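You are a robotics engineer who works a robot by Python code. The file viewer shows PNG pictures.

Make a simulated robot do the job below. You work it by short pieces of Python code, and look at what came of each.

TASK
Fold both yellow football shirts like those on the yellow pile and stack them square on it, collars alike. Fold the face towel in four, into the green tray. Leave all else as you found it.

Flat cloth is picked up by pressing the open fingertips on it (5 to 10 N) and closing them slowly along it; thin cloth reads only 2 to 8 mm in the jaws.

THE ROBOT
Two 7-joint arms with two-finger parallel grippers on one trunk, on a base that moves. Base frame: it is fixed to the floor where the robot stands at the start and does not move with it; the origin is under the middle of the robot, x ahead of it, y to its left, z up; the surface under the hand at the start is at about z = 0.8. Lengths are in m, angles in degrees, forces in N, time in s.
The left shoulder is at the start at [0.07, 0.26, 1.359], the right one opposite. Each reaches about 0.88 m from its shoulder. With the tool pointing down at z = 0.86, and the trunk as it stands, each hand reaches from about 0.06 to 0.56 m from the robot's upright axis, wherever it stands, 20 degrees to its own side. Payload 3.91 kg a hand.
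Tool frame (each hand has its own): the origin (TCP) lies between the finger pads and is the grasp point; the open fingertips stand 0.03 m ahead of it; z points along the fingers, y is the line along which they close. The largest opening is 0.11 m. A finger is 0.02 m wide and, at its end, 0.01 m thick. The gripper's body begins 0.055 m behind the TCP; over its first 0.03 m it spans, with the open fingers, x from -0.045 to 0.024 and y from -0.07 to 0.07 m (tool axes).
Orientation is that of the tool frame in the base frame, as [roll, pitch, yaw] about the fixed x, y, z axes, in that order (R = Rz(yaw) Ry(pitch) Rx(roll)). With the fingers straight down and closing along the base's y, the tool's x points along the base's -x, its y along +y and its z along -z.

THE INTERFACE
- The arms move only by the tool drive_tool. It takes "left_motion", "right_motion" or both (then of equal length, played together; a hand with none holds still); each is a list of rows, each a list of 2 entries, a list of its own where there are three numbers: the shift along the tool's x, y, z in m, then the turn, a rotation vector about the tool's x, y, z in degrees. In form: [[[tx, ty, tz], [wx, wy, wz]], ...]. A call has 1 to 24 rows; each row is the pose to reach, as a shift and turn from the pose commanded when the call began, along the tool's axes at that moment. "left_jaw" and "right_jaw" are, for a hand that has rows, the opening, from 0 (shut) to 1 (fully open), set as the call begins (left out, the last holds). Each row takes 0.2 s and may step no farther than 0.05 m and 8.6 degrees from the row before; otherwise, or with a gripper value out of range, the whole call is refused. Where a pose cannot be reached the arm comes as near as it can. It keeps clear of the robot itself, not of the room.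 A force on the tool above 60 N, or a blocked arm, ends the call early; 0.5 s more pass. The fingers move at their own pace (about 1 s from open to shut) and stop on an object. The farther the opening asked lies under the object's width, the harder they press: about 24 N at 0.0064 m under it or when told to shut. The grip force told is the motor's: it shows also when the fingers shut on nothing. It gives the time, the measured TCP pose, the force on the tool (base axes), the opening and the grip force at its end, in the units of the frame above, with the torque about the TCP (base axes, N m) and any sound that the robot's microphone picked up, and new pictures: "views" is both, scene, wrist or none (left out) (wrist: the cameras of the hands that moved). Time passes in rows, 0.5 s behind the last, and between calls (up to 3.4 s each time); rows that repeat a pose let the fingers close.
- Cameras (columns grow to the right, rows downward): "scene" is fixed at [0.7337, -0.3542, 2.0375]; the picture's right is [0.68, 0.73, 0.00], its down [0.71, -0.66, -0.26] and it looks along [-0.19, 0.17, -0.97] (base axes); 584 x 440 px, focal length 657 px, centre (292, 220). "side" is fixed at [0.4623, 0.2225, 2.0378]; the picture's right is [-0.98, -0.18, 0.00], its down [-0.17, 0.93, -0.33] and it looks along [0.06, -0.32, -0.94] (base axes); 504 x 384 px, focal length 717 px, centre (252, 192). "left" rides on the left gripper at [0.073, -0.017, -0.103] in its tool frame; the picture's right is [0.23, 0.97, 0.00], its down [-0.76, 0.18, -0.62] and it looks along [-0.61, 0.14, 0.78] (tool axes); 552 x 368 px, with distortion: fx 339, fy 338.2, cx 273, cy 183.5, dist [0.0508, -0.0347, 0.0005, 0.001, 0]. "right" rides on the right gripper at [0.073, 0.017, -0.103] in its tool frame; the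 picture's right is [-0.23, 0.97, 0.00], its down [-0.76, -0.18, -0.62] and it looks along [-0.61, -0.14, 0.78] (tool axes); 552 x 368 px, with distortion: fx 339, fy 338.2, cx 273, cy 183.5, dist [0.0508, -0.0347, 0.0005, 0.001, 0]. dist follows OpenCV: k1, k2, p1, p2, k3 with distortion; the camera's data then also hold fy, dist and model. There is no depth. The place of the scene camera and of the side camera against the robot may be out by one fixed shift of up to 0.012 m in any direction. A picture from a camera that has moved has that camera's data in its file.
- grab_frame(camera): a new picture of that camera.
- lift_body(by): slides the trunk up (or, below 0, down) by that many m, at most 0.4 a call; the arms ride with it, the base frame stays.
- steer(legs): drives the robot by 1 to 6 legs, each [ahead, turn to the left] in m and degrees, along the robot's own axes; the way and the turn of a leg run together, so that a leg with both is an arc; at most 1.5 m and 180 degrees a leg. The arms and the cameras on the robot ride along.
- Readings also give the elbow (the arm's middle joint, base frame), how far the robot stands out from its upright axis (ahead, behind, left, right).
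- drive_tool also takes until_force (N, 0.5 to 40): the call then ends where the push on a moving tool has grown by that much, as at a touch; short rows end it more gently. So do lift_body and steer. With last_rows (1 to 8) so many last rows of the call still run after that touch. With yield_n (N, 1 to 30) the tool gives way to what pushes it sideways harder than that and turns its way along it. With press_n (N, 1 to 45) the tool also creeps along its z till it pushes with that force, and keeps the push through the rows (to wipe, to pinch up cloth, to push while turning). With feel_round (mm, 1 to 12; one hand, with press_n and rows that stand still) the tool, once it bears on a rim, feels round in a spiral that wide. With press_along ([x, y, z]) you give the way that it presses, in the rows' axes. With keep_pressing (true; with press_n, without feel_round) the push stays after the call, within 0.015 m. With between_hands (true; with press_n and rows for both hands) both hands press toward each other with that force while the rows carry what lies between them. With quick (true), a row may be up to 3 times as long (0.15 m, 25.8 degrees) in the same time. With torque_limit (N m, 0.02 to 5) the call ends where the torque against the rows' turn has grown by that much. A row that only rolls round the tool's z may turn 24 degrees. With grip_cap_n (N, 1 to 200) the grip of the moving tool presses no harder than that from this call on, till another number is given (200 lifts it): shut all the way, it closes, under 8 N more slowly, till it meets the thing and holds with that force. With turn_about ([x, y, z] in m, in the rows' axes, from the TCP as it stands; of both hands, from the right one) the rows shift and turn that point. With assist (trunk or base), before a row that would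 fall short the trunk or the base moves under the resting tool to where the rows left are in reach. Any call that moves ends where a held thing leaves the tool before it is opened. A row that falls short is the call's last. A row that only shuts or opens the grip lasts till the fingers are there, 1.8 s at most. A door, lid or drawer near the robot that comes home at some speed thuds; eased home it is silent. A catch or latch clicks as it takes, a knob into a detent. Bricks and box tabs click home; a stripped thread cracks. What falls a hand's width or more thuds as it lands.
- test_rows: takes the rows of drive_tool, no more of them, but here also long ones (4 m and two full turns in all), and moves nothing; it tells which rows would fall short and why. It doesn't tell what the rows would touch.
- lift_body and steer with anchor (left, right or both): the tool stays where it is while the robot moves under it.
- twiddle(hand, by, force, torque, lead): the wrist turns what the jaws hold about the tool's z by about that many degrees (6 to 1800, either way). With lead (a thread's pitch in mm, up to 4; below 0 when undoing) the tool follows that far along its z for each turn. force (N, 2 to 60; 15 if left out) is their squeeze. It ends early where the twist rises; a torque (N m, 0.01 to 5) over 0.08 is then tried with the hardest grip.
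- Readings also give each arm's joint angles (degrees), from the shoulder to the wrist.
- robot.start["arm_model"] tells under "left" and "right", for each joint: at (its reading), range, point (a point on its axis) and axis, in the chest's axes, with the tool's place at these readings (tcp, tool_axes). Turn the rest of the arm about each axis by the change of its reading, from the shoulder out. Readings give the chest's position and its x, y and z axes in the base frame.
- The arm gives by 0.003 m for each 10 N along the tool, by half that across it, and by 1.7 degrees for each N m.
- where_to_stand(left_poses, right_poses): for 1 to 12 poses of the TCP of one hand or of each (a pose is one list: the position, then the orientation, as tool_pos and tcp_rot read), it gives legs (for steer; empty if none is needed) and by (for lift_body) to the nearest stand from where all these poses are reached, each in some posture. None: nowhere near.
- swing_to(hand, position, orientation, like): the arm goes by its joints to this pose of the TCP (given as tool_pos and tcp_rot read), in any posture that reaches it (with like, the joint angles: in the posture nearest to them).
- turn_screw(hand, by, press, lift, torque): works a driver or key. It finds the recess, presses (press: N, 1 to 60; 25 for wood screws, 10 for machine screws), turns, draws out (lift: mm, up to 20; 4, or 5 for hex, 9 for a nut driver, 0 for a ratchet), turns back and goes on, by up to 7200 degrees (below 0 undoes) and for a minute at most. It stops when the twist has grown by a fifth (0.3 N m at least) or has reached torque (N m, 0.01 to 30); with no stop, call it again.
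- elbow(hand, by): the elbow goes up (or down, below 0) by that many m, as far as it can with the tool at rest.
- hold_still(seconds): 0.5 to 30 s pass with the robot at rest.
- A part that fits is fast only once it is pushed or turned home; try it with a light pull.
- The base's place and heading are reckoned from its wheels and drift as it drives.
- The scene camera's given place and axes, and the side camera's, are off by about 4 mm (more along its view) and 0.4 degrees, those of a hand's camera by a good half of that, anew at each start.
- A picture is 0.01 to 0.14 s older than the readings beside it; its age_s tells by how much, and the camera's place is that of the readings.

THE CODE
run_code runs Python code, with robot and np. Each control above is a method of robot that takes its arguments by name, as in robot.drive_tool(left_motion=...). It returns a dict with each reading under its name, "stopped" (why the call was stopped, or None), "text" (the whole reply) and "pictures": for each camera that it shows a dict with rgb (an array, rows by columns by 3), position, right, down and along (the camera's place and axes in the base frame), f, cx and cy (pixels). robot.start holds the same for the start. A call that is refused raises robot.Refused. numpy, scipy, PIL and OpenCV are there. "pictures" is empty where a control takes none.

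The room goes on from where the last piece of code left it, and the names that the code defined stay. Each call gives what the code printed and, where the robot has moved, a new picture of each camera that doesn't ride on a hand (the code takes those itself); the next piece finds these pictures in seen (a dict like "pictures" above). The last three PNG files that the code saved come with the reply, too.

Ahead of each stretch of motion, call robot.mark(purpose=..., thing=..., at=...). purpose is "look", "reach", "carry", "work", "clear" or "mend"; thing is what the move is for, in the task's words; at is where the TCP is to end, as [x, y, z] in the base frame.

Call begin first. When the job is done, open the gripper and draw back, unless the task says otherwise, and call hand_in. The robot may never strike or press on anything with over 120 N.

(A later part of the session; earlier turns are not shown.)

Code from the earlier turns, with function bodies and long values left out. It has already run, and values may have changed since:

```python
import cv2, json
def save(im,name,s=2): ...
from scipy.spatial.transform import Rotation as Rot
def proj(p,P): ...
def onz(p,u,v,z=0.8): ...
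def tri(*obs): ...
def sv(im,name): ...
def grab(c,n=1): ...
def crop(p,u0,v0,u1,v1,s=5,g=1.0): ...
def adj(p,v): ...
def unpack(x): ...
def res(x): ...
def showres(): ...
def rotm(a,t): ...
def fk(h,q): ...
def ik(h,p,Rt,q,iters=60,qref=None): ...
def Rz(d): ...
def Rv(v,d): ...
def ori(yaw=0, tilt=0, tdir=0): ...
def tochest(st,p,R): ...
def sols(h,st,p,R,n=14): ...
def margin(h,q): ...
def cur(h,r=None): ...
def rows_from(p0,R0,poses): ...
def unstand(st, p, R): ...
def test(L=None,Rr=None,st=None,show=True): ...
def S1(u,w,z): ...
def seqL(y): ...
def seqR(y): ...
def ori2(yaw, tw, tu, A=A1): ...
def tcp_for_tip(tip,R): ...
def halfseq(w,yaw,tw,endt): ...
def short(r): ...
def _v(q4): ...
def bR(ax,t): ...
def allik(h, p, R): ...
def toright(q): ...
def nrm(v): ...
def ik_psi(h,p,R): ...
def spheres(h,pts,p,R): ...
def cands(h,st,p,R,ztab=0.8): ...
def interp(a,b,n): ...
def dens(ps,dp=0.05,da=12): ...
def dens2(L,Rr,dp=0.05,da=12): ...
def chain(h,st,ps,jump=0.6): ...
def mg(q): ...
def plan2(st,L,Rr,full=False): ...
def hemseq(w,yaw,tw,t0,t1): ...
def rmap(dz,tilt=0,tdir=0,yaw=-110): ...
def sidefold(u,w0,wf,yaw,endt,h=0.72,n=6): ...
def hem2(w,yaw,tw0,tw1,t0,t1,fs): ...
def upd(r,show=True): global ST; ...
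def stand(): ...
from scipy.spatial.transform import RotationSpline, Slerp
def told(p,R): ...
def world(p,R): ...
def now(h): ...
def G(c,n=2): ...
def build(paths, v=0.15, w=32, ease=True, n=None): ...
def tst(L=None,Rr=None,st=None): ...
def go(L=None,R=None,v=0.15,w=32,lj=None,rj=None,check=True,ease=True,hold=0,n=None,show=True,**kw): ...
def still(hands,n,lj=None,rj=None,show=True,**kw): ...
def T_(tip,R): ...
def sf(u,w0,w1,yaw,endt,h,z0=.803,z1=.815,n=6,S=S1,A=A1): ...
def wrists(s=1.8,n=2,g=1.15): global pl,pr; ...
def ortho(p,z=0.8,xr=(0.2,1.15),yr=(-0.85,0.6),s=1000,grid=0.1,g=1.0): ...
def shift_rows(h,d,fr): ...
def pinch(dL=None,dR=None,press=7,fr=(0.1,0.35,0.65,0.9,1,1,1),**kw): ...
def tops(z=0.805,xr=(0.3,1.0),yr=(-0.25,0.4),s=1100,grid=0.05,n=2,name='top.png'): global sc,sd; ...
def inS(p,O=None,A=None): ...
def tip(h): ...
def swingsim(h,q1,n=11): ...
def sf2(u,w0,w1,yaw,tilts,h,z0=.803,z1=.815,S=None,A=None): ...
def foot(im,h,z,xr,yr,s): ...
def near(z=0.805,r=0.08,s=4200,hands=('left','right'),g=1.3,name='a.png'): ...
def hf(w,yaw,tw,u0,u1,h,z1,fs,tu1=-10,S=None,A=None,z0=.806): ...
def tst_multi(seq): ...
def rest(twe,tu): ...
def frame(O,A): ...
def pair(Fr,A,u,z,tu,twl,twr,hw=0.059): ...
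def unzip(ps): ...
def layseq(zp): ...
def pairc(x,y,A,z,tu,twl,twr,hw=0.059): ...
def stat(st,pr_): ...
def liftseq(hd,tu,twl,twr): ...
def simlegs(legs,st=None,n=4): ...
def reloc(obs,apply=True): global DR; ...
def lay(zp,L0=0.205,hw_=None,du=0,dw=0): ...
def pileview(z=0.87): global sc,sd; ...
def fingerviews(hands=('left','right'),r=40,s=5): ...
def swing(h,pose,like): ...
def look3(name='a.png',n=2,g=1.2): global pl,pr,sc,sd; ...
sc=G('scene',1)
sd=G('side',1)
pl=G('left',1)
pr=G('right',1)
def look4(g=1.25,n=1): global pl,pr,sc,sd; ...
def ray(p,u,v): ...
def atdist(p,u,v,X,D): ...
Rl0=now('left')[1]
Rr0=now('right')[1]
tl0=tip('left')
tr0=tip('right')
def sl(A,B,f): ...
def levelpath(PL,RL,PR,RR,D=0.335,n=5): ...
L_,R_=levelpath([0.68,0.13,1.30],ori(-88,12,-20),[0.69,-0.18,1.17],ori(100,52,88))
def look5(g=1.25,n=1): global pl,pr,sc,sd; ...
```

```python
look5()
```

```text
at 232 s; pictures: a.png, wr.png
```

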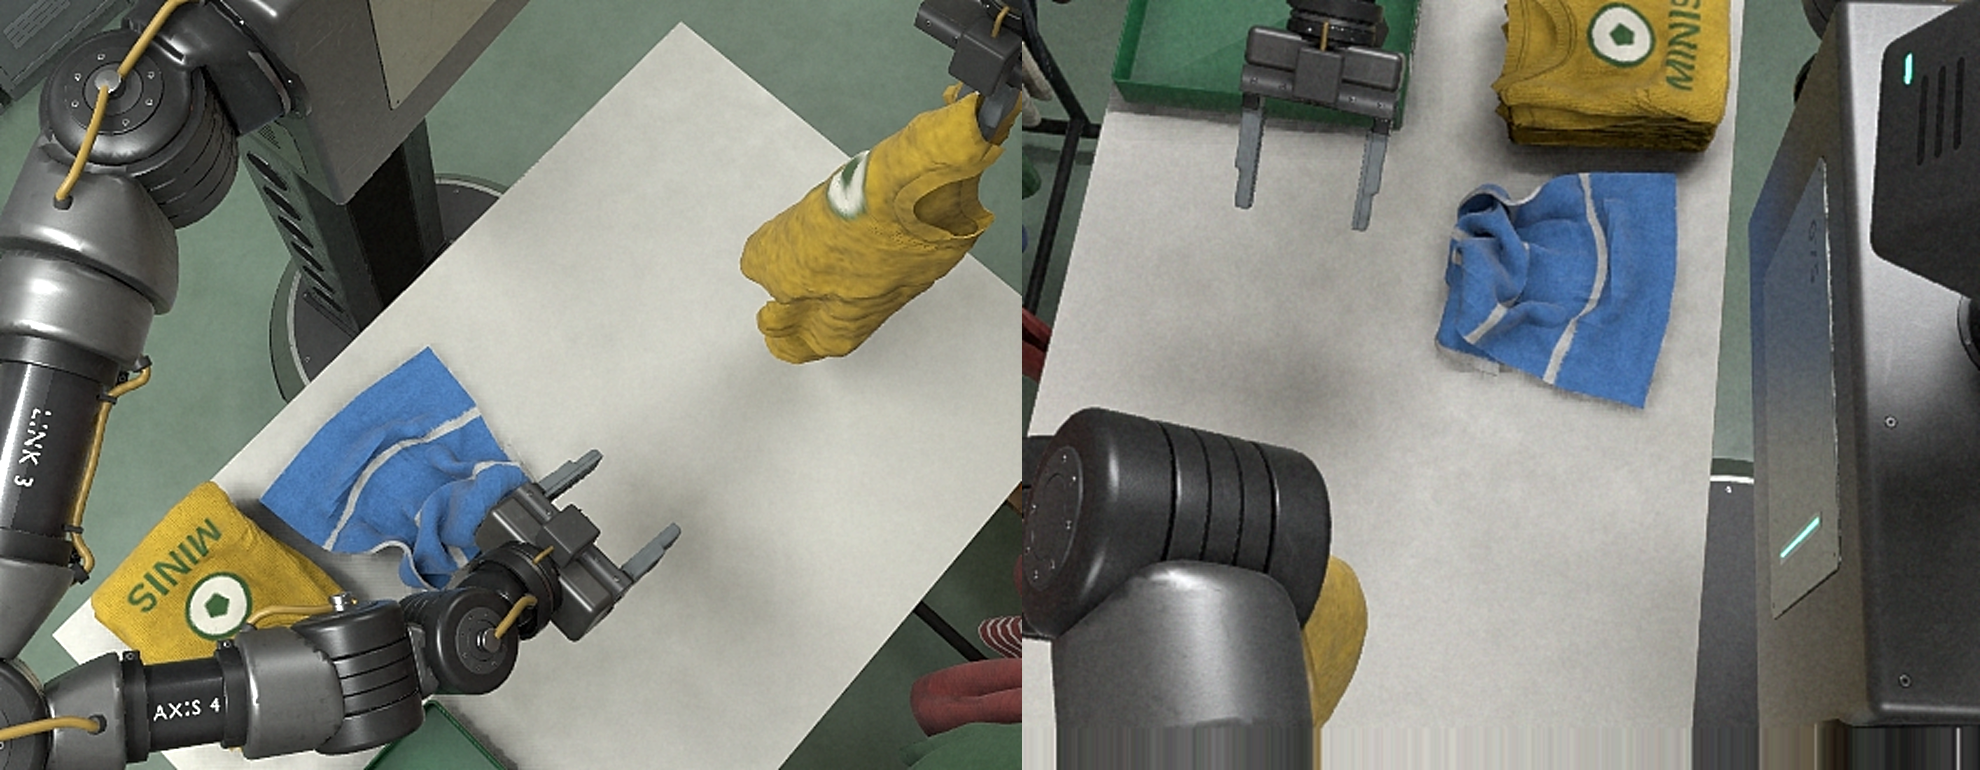

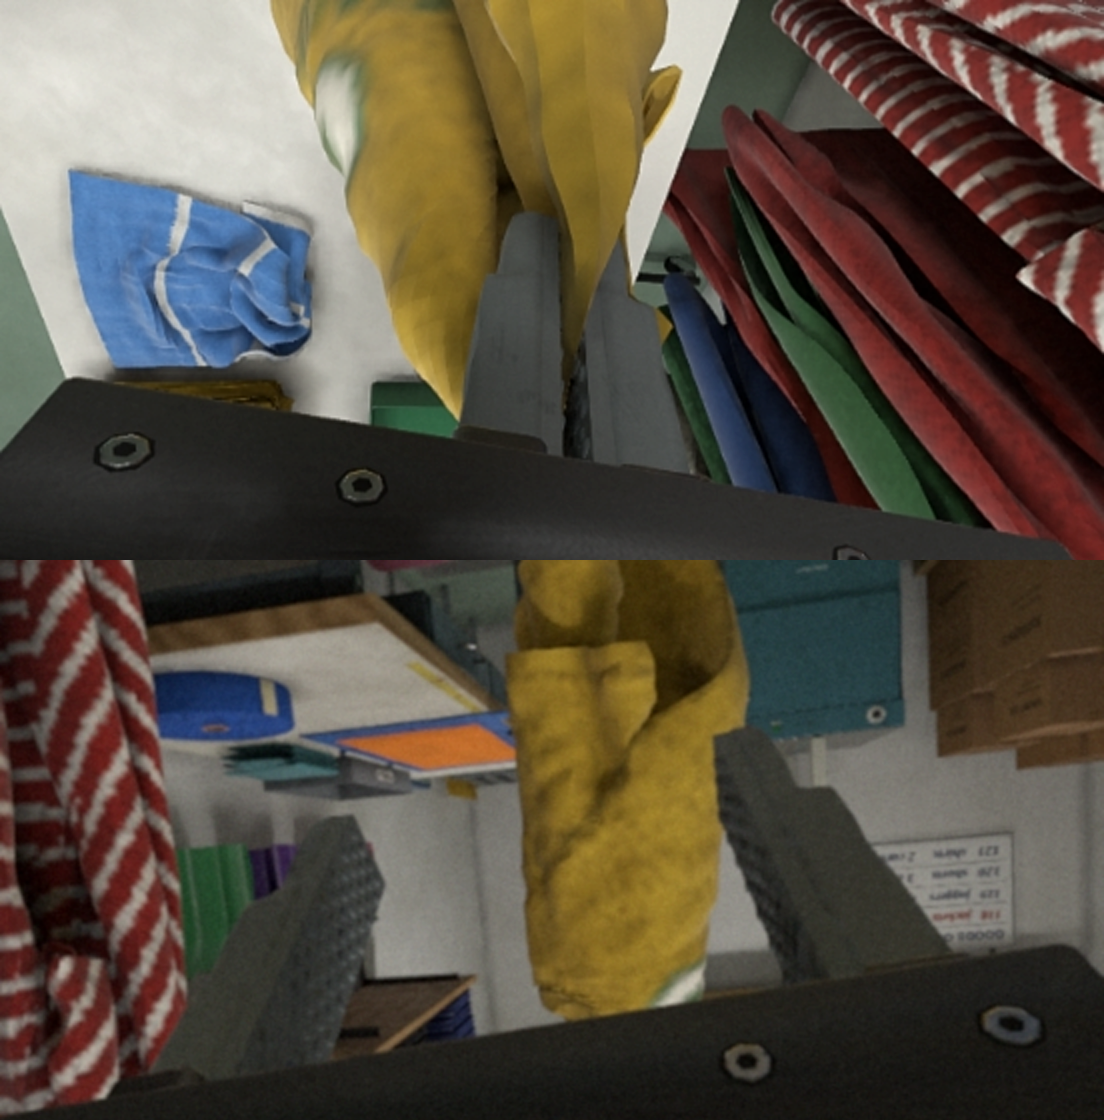

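```python
pr=G('right',3); sc=G('scene',3); pl=G('left',3)
sv(np.hstack([crop(pr,220,0,410,250,5,1.6)[::-1,::-1],np.vstack([crop(sc,420,20,584,225,6,1.3)[:, :984],np.zeros((20,984,3),np.uint8)])]),'a.png')
for uv in [(254,45),(326,43),(262,140),(275,222)]:
    o,d=ray(pr,*uv); print(uv,[ (o+d*(y-o[1])/d[1]).round(3) for y in (0.08,0.12,0.16)])
```

```text
(254, 45) [array([0.727, 0.08 , 0.989]), array([0.732, 0.12 , 0.978]), array([0.737, 0.16 , 0.966])]
(326, 43) [array([0.644, 0.08 , 0.997]), array([0.641, 0.12 , 0.986]), array([0.638, 0.16 , 0.975])]
(262, 140) [array([0.728, 0.08 , 1.1  ]), array([0.733, 0.12 , 1.099]), array([0.739, 0.16 , 1.098])]
(275, 222) [array([0.722, 0.08 , 1.202]), array([0.726, 0.12 , 1.212]), array([0.731, 0.16 , 1.221])]
at 232 s; pictures: a.png
```

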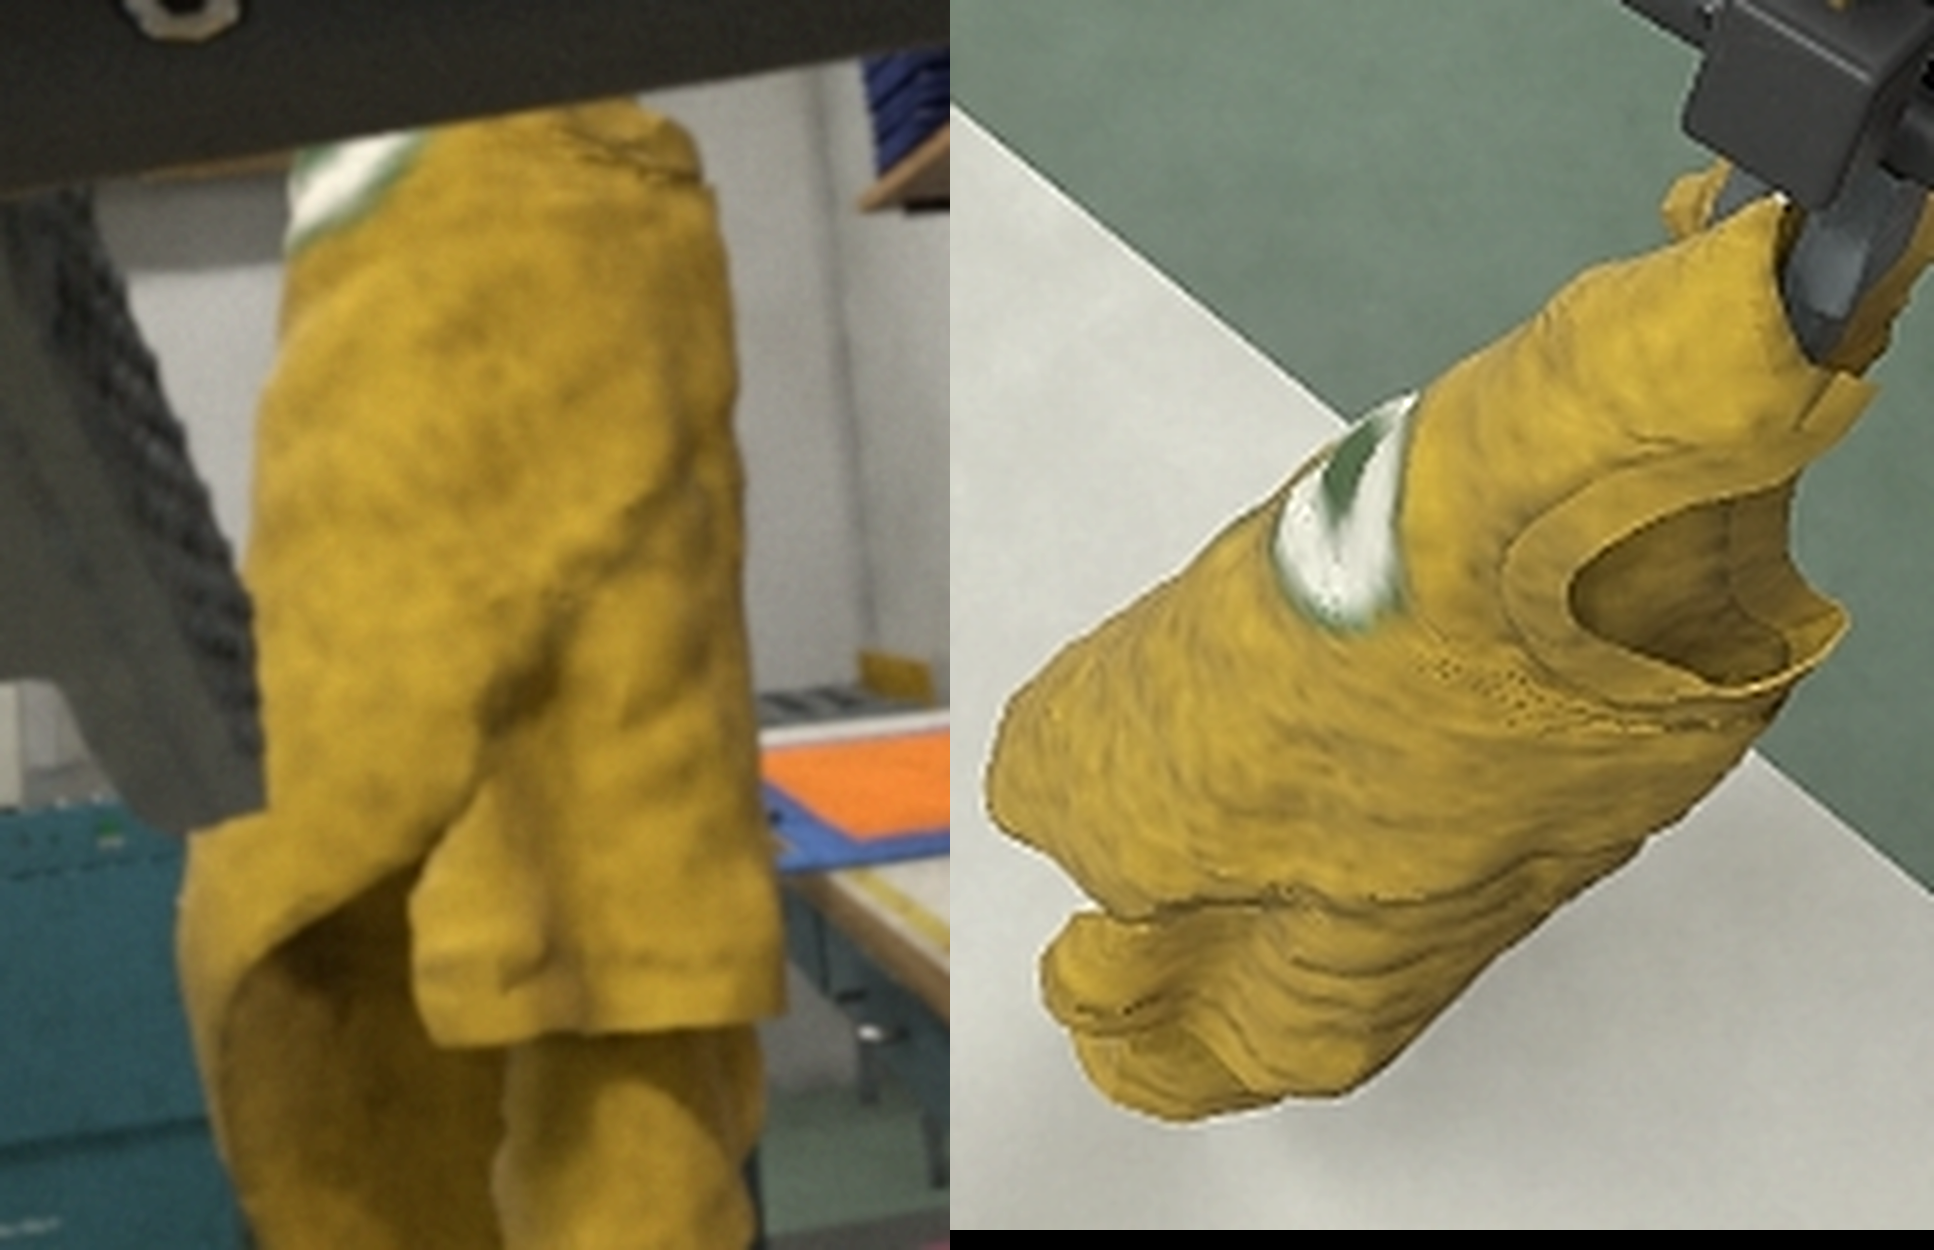

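```python
L_=[T_([0.69,0.09,1.30],ori(-135,12,-30)),T_([0.70,0.05,1.30],ori(-183,12,-40))]
R_=[T_([0.685,-0.175,1.10],ori(93,66,88)),T_([0.675,-0.15,1.10],ori(90,76,88))]
print(tst(L_,R_),plan2(stand(),[now('left')]+L_,[now('right')]+R_))
robot.mark(purpose='reach',thing='second yellow football shirt (other shoulder, right hand)',at=[0.66,-0.01,1.12])
go(L_,R_,v=0.12,w=32,rj=0.6)
```

```text
every row is in reach ('ok', np.float64(0.275), 8, 27, 24)
t 236.3 stopped: None ["left joints allow a turn about the tool's z of: [180.0, -180.0]", "right joints allow a turn about the tool's z of: [110.0, -230.0]"] base [0.2142, -0.0522, 7.9] zc 1.3544
   L [0.6943, 0.0527, 1.3297] [172.6, -9.6, -2.4] F [-0.4, 0.2, -0.5] op 0.0026 g 24.4 q [136, 10, -111, 102, -58, 32, -3]
   R [0.6727, -0.1796, 1.1078] [-173.0, 75.6, -84.5] F [-2.6, -2.0, -0.9] op 0.0657 g 0.1 q [78, 66, -115, 119, 3, 23, 58]
at 237 s; pictures: scene, side
```

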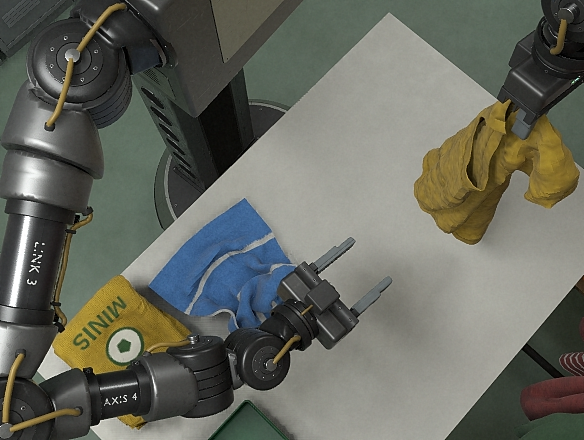

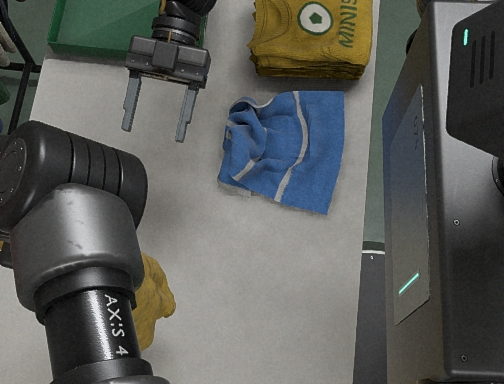

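```python
look5()
```

```text
at 239 s; pictures: a.png, wr.png
```

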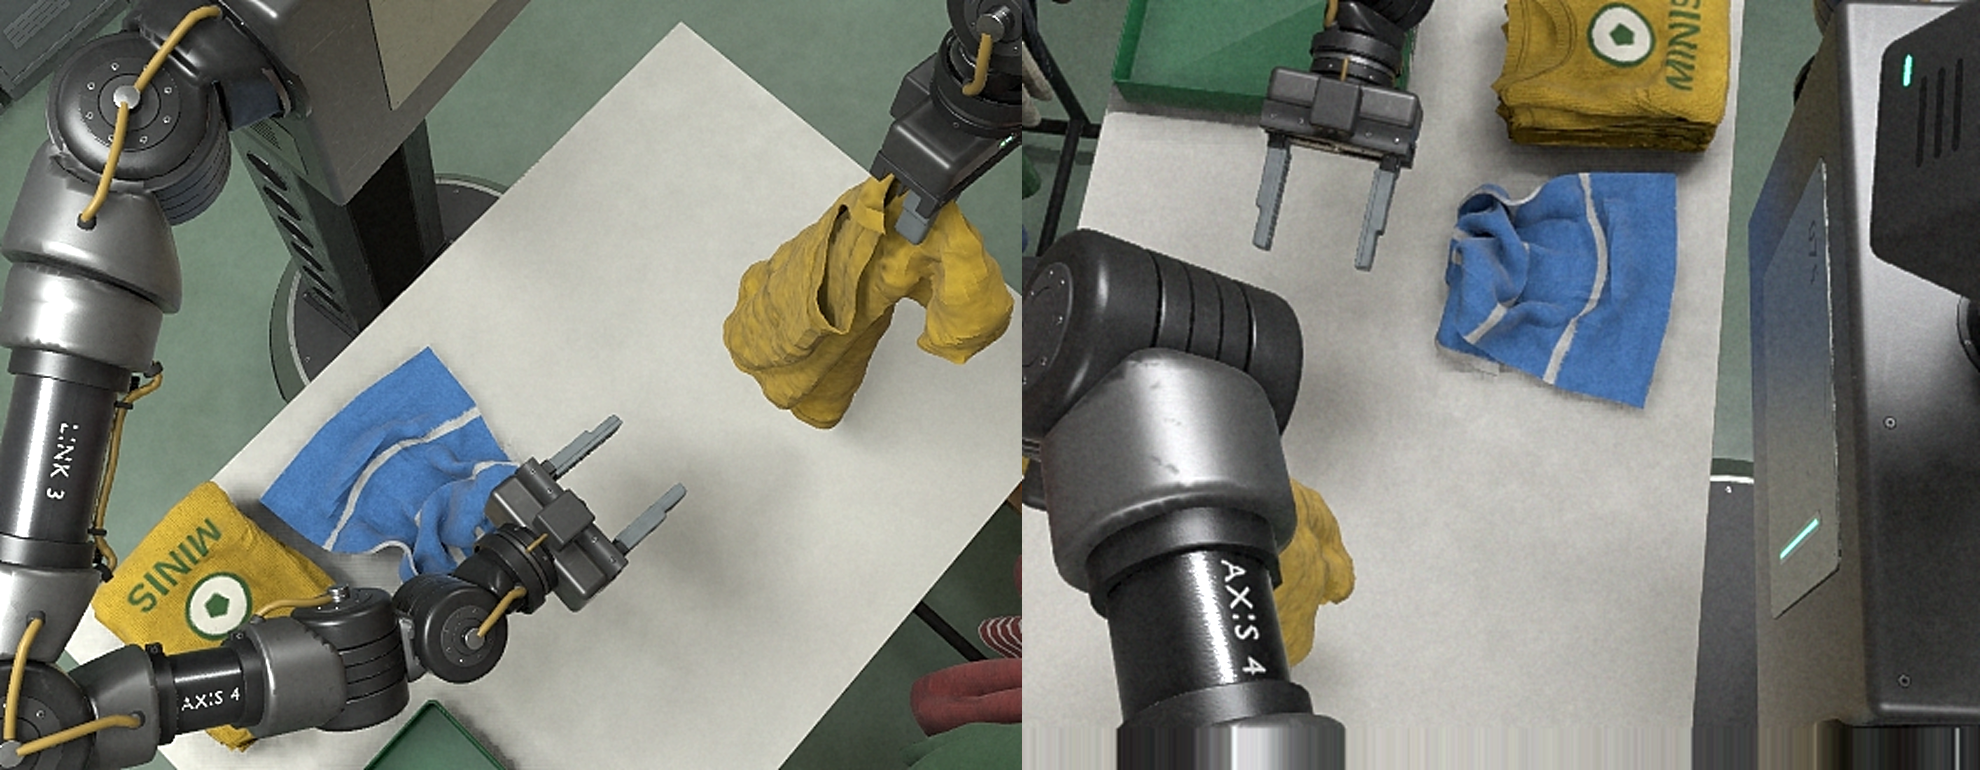

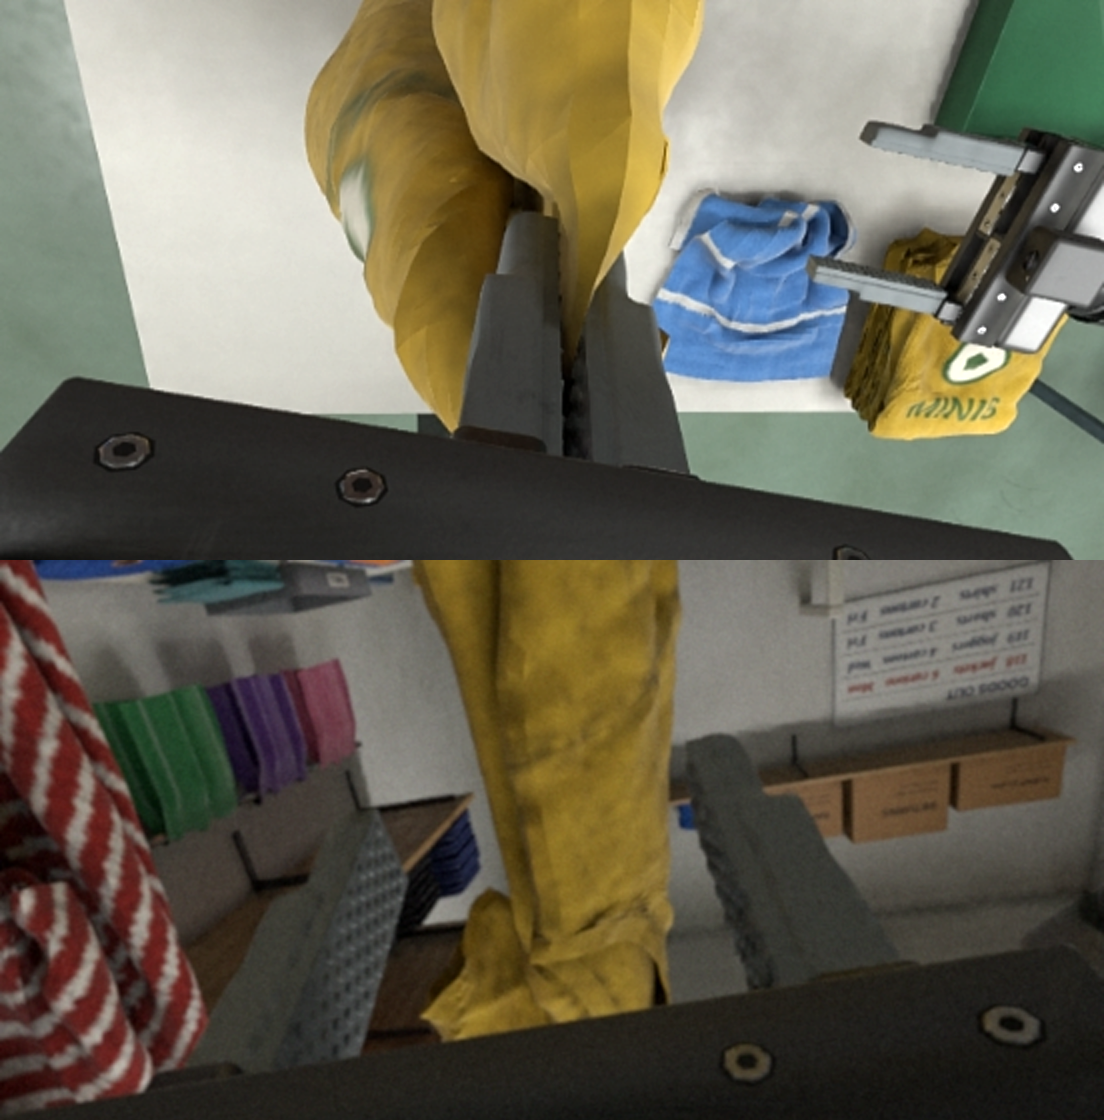

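```python
pr=G('right',3); sc=G('scene',3); pl=G('left',3)
sv(np.hstack([crop(pr,190,0,380,250,5,1.8)[::-1,::-1],np.vstack([crop(sc,400,80,575,255,6,1.3),np.zeros((200,1050,3),np.uint8)])]),'a.png')
```

```text
at 239 s; pictures: a.png
```

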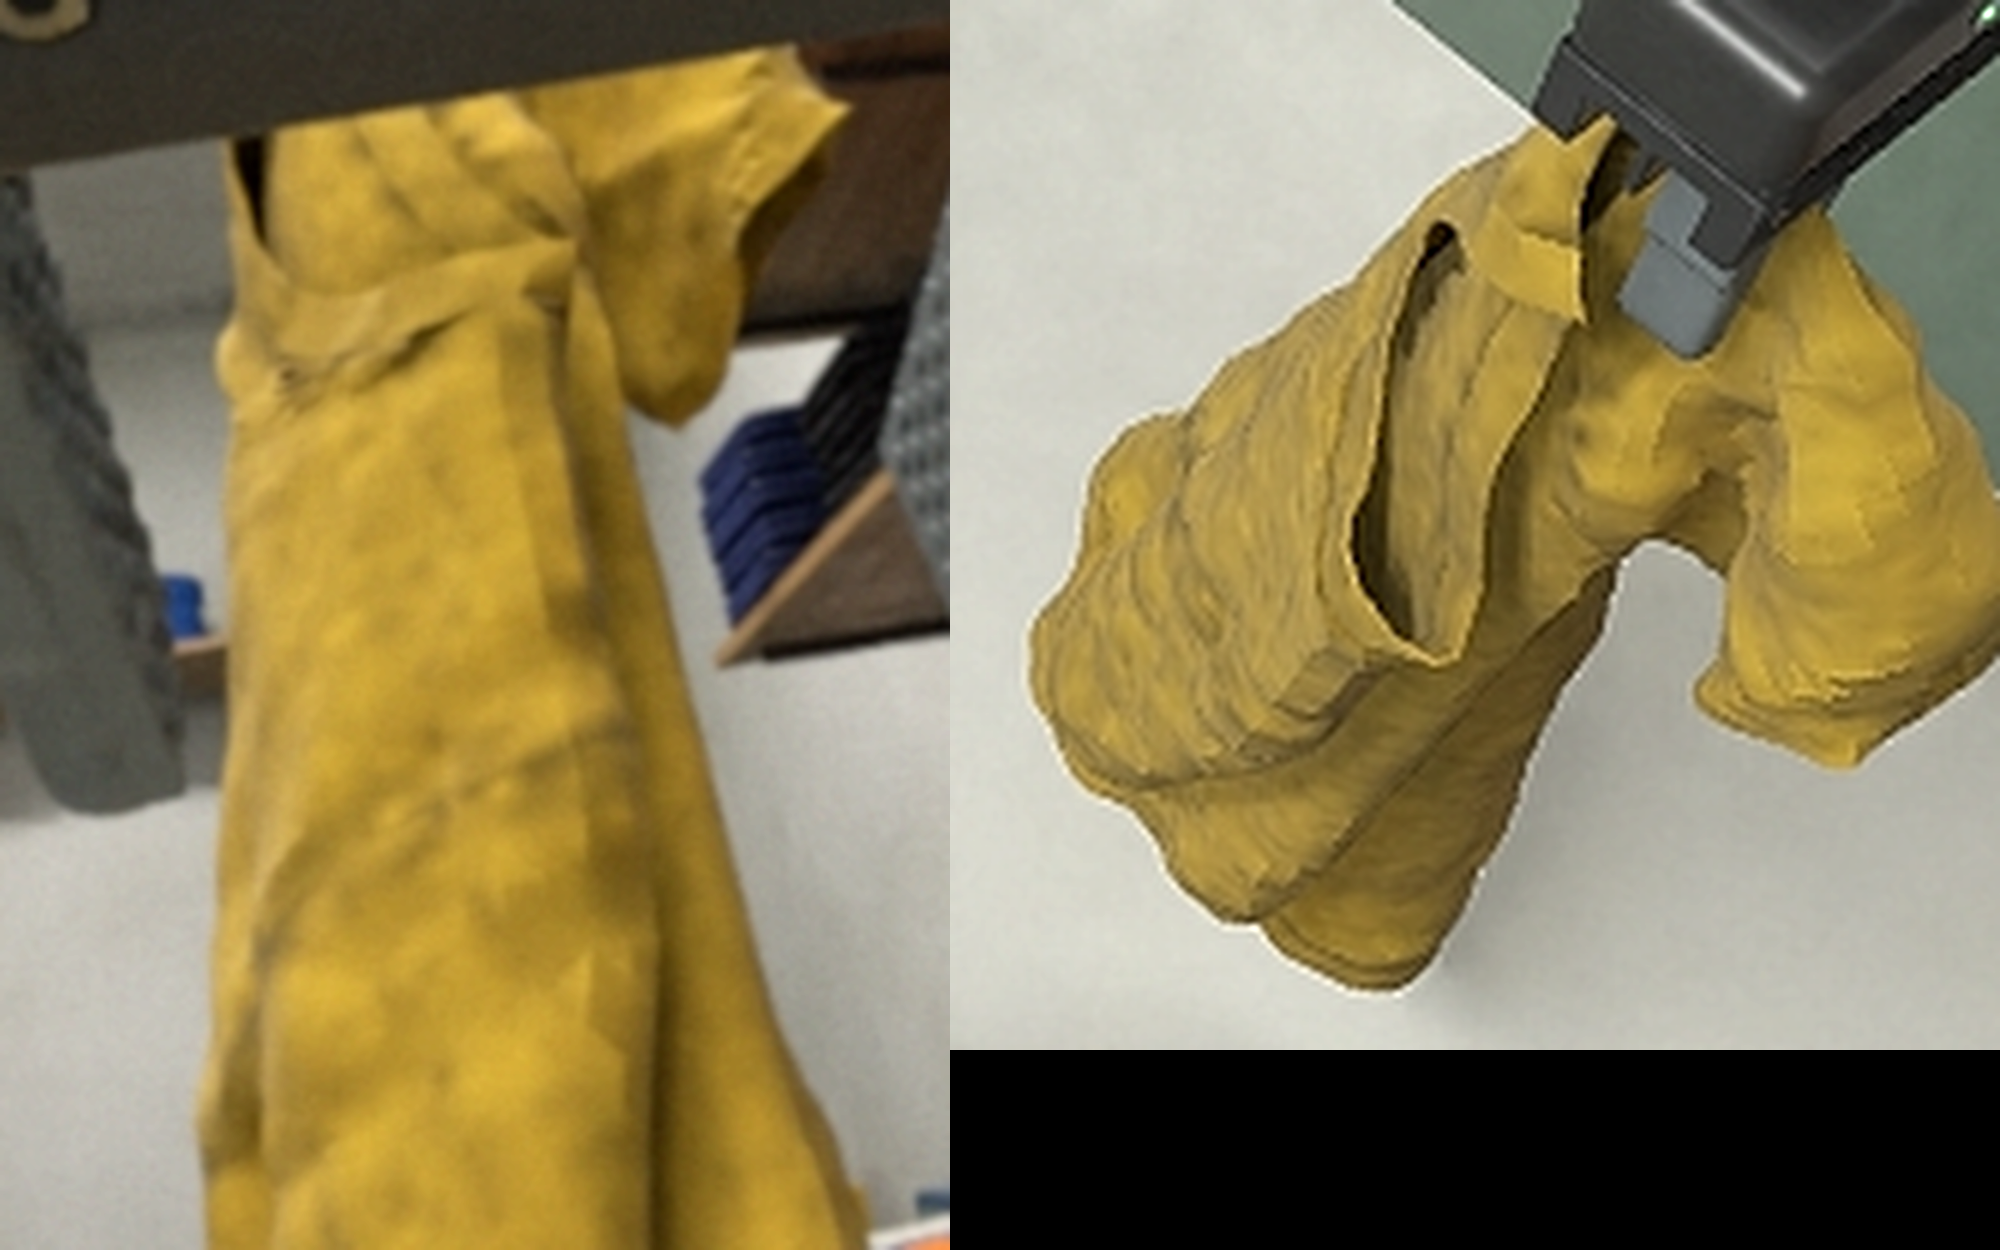

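```python
N1=tri((pr,265,201.4),(sc,483.3,190.3)); print('neck',N1)
print('neck2',tri((pr,380-270/5,250-275/5),(sc,400+(1352-950)/6,80+545/6)))
print('seam',tri((pr,258,103),(sc,450.8,205.3)))
print('seam b',tri((pr,258,103),(sc,400+(1330-950)/6,80+730/6)))
print('seam front',tri((pr,380-290/5,250-860/5),(sc,400+(1110-950)/6,80+790/6)))
print(tip('left'))
```

```text
neck (array([0.7147, 0.0001, 1.2102]), [0.0017, 0.0017])
neck2 (array([0.6682, 0.0032, 1.213 ]), [0.0118, 0.0118])
seam (array([ 0.6978, -0.0097,  1.1126]), [0.0035, 0.0035])
seam b (array([0.7035, 0.0072, 1.1154]), [0.0005, 0.0005])
seam front (array([ 0.6616, -0.037 ,  1.0976]), [0.0145, 0.0145])
[0.7001 0.0496 1.3004]
at 239 s; pictures: none, as the robot has not moved
```

```python
L_=[T_([0.705,0.048,1.30],ori(-205,12,-45)),T_([0.71,0.045,1.30],ori(-228,12,-50))]
R_=[T_([0.685,-0.10,1.11],ori(94,81,92)),T_([0.69,-0.05,1.118],ori(97,85,97))]
print(tst(L_,R_),plan2(stand(),[now('left')]+L_,[now('right')]+R_))
go(L_,R_,v=0.10,w=28,rj=0.6)
```

```text
every row is in reach ('ok', np.float64(0.198), 4, 29, 27)
t 241.5 stopped: None ["left joints allow a turn about the tool's z of: [140.0, -230.0]", "right joints allow a turn about the tool's z of: [110.0, -240.0]"] base [0.2142, -0.0522, 7.9] zc 1.3543
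   L [0.7049, 0.0489, 1.3296] [179.6, -11.9, -47.8] F [-0.3, -0.1, -0.4] op 0.0026 g 24.4 q [137, 8, -116, 99, -52, 36, -48]
   R [0.6935, -0.0802, 1.1207] [179.0, 85.1, -84.2] F [-3.3, -2.2, -0.8] op 0.0657 g 0.0 q [74, 50, -110, 109, 10, 28, 64]
at 242 s; pictures: scene, side
```

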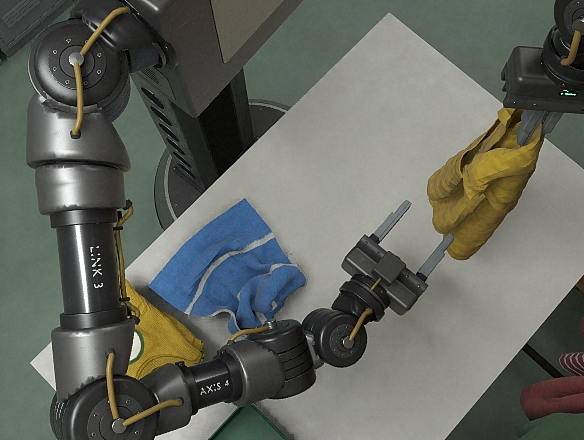

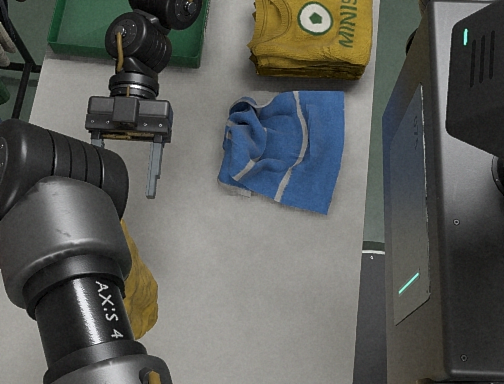

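```python
pr=G('right',2); sc=G('scene',2); pl=G('left',2)
sv(np.hstack([crop(pr,170,0,400,250,4,1.8)[::-1,::-1],np.vstack([crop(sc,390,100,565,275,6,1.3)[:1000]])]),'a.png')
save(np.clip(pl['rgb'].astype(float)*1.2,0,255).astype(np.uint8),'wr.png',2)
```

```text
at 243 s; pictures: a.png, wr.png
```

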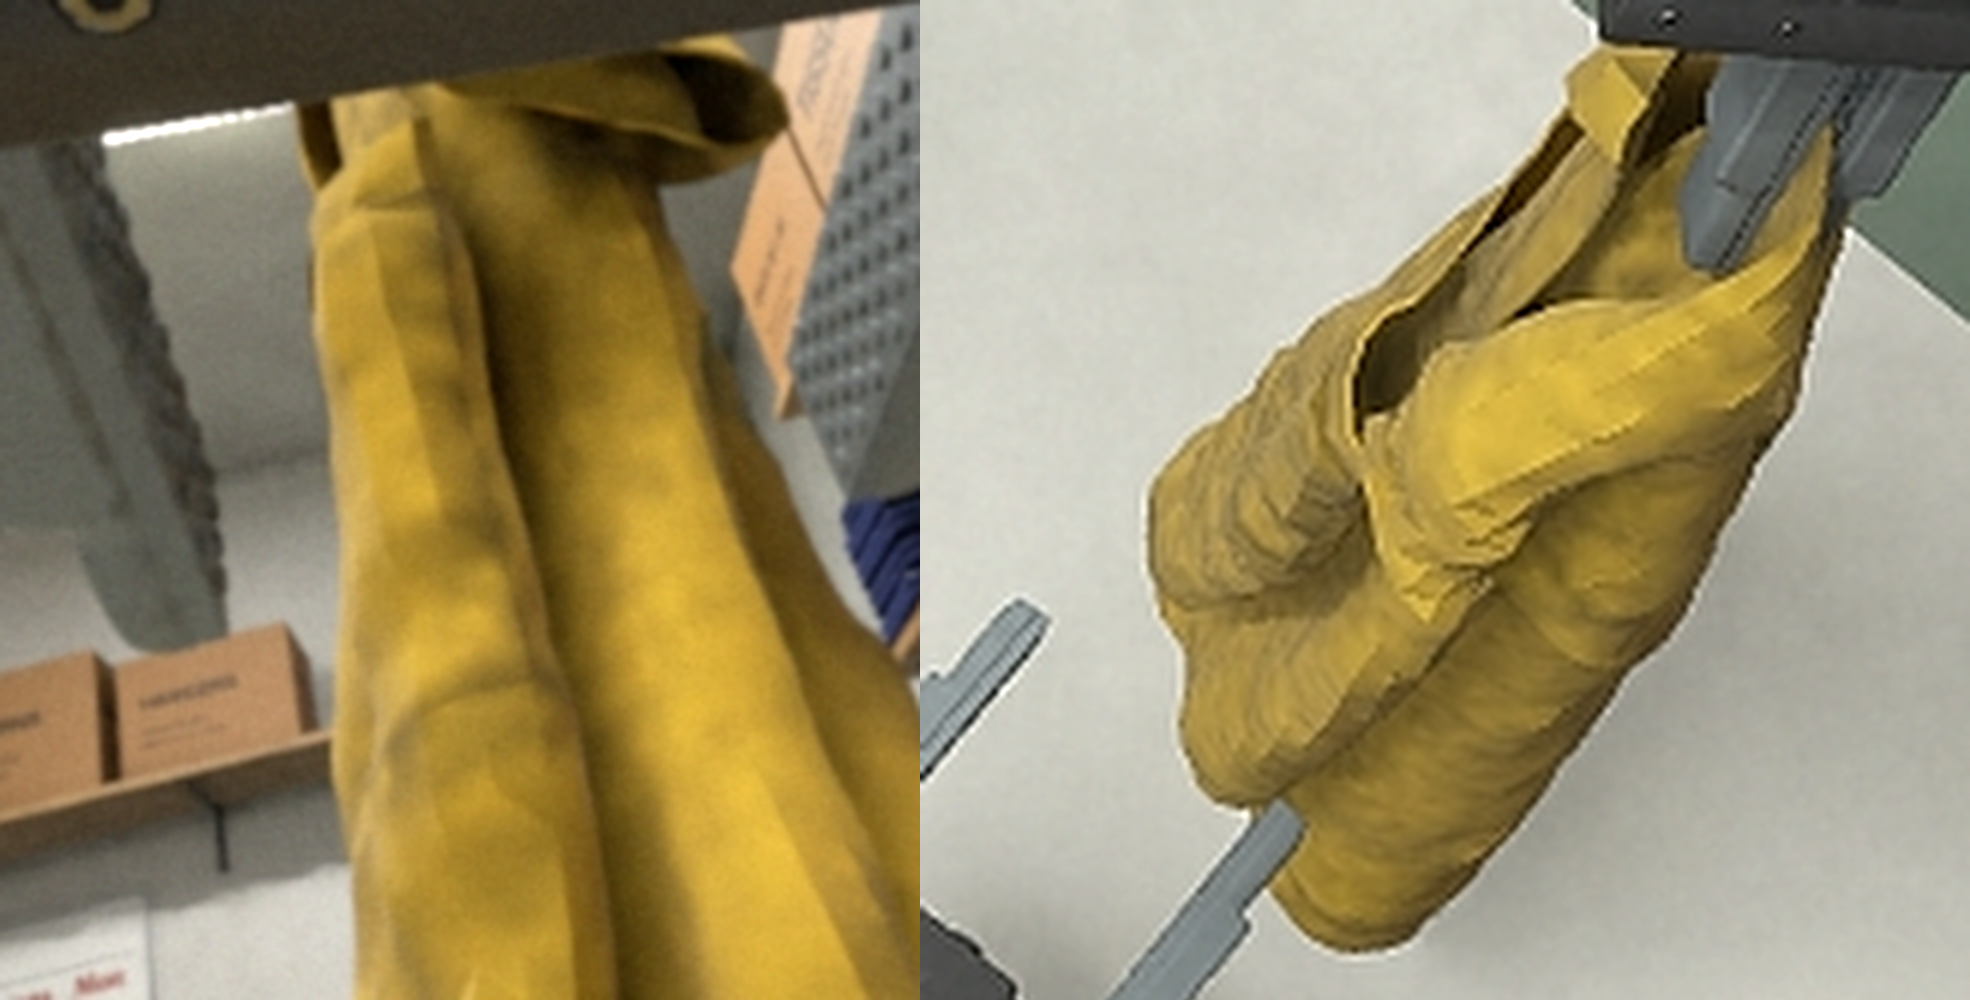

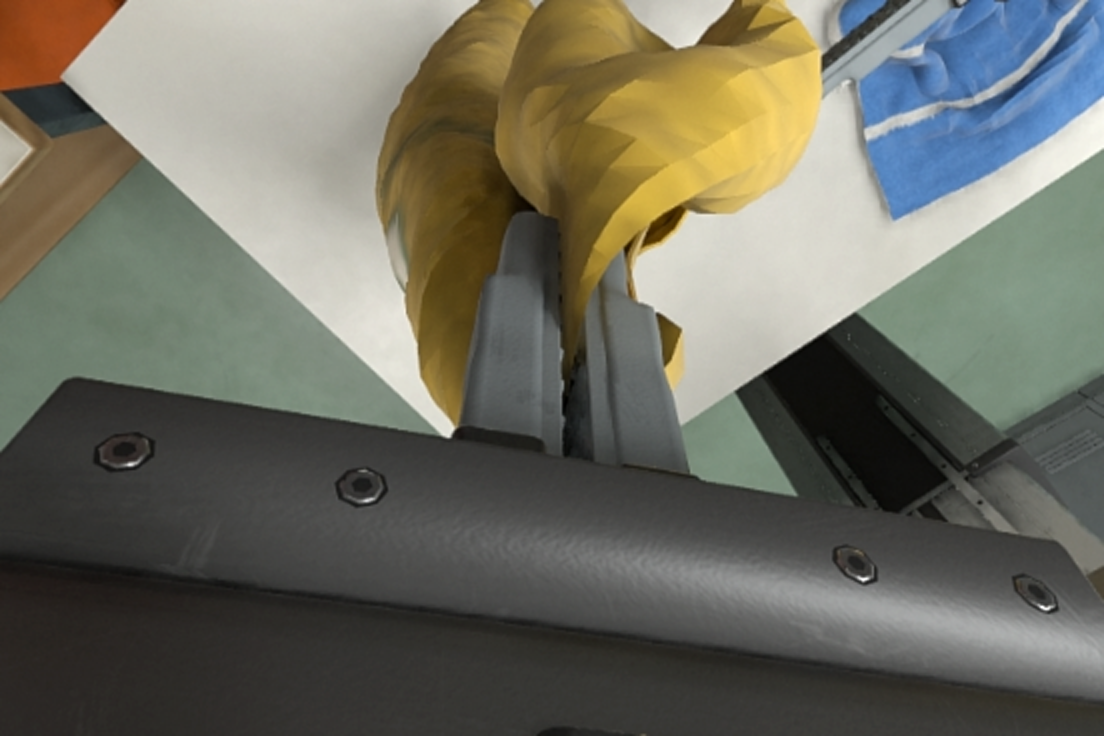

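```python
S_=tri((pr,278.75,79.5),(sc,447.5,198.3)); print(S_)
print(tri((pr,296.25,220),(sc,463.3,175)))
print(tri((pr,400-450/4,250-540/4),(sc,390+(1290-920)/6,100+545/6)))
print(tip('right'))
```

```text
(array([ 0.6826, -0.0042,  1.1107]), [0.0009, 0.0009])
(array([ 0.6859, -0.0034,  1.2103]), [0.0054, 0.0054])
(array([ 0.681 , -0.0003,  1.1333]), [0.0, 0.0])
[ 0.691  -0.0495  1.1181]
at 243 s; pictures: none, as the robot has not moved
```

```python
go(R=[T_([0.686,-0.01,1.119],ori(100,83,100)),T_([0.676,0.031,1.116],ori(102,82,102))],rj=0.47,v=0.08)
pr=G('right',1); sc=G('scene',1)
a_=np.hstack([crop(pr,170,0,400,250,4,1.8)[::-1,::-1],np.vstack([crop(sc,390,100,565,275,6,1.3)[:1000]])]); sv(a_,'a.png')
```

```text
t 244.4 stopped: None ["right joints allow a turn about the tool's z of: [110.0, -250.0]"] base [0.2142, -0.0522, 7.9] zc 1.3552
   L [0.7048, 0.0492, 1.3291] [179.6, -11.9, -47.7] F [-0.3, -0.3, -0.7] op 0.0026 g 23.8 q [137, 8, -116, 99, -52, 36, -48]
   R [0.6816, 0.0009, 1.1209] [-179.0, 82.0, -77.0] F [-3.3, -2.1, -0.9] op 0.0515 g 0.0 q [76, 38, -109, 106, 6, 23, 66]
at 246 s; pictures: scene, side, a.png
```

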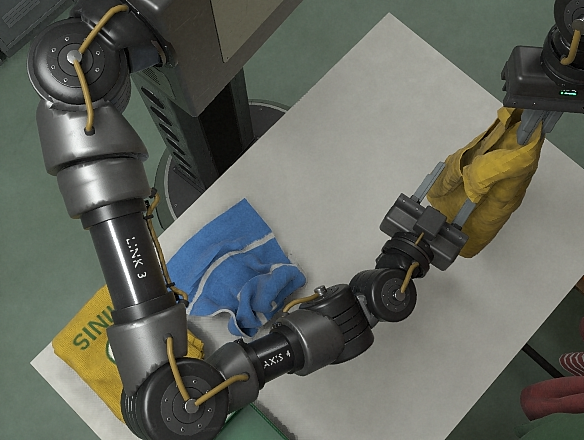

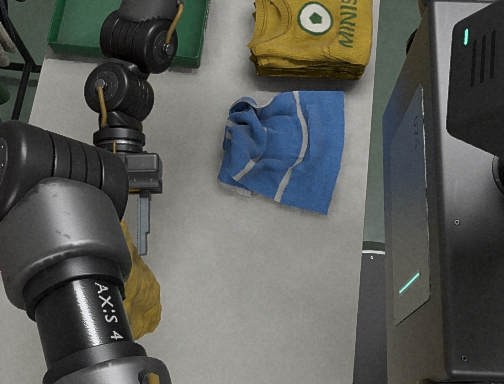

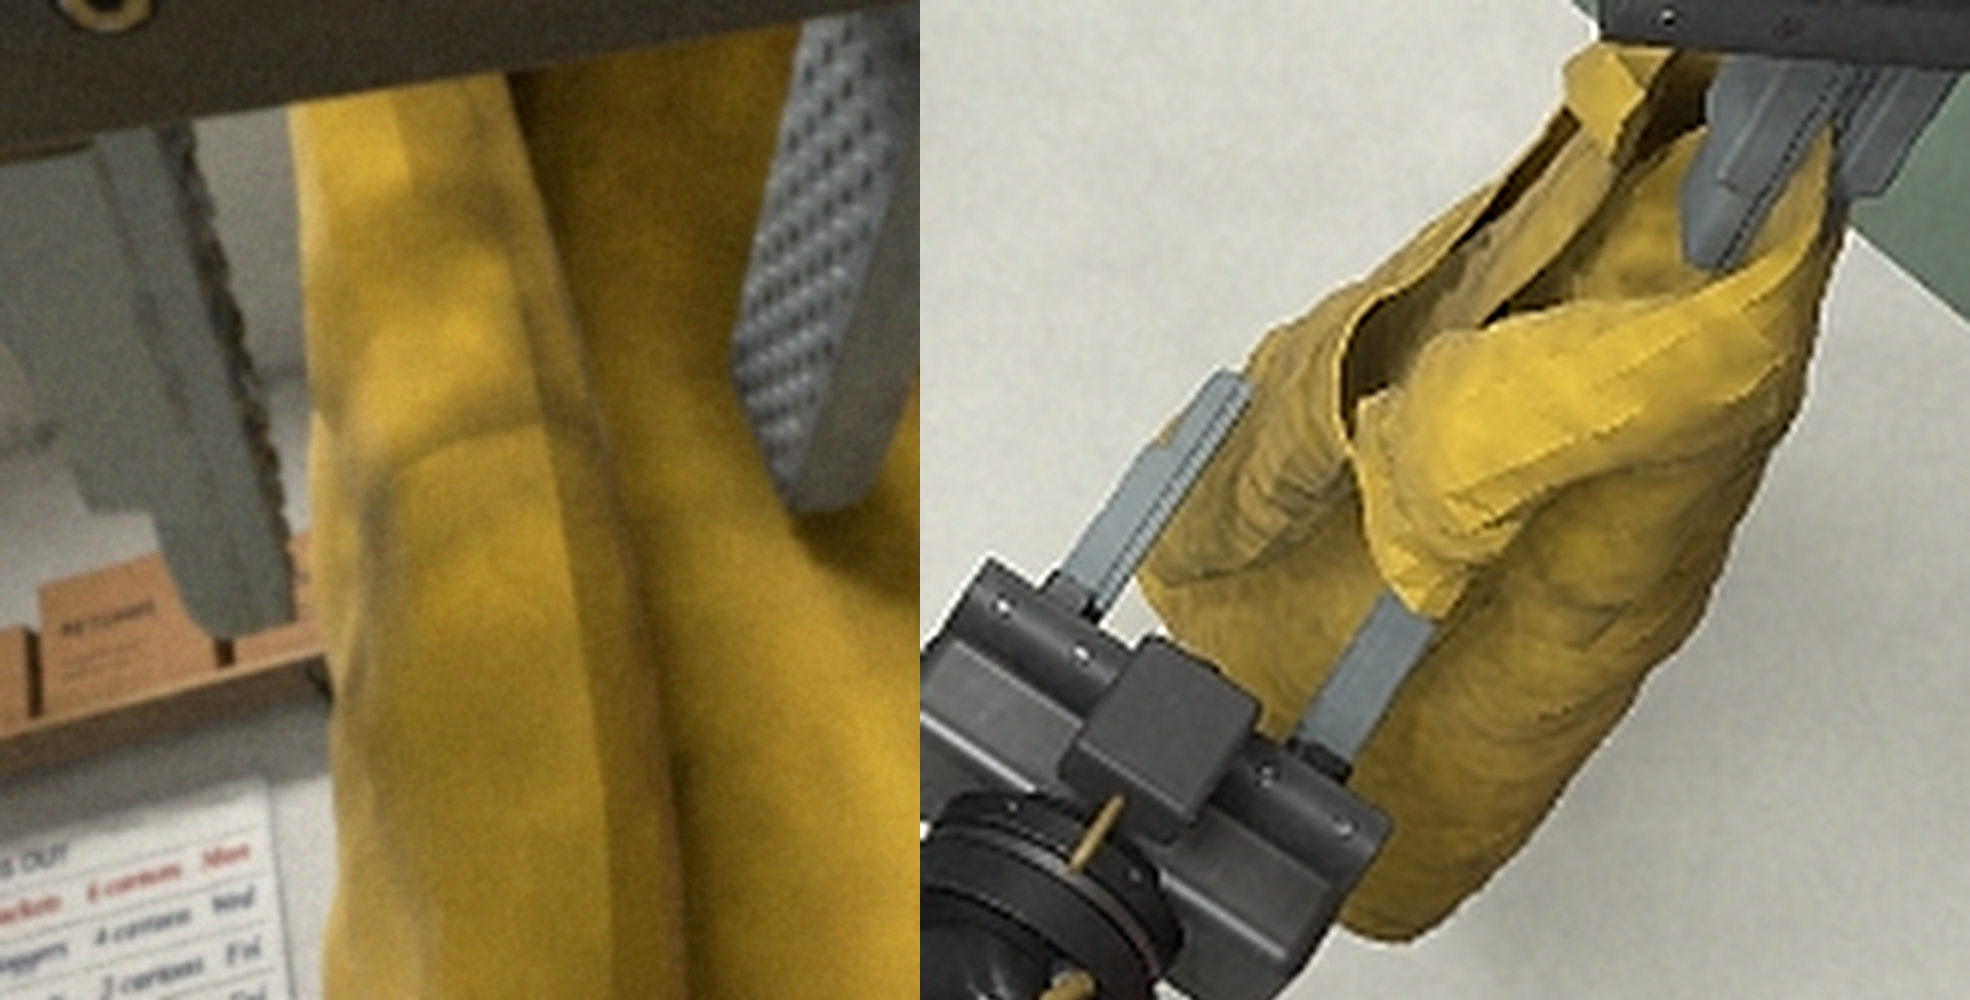

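```python
d=-0.003*now('right')[1][:,2]+np.array([-0.002,0,0])
r=upd(robot.drive_tool(right_motion=shift_rows('right',d,(0.5,1,1,1)),right_jaw=0))
pr=G('right',1); sc=G('scene',1)
a_=np.hstack([crop(pr,170,0,400,250,4,1.8)[::-1,::-1],np.vstack([crop(sc,390,100,565,275,6,1.3)[:1000]])]); sv(a_,'a.png')
```

```text
t 247.0 stopped: None ["right joints allow a turn about the tool's z of: [110.0, -250.0]"] base [0.2142, -0.0522, 7.9] zc 1.3552
   L [0.7049, 0.049, 1.3291] [179.6, -11.9, -47.7] F [-0.1, -0.3, -0.6] op 0.0026 g 23.8 q [137, 8, -116, 99, -52, 36, -48]
   R [0.6801, -0.0021, 1.1211] [-179.5, 82.0, -77.5] F [-3.2, -2.0, -1.0] op 0.0033 g 23.9 q [76, 38, -109, 107, 6, 23, 66]
at 248 s; pictures: scene, side, a.png
```

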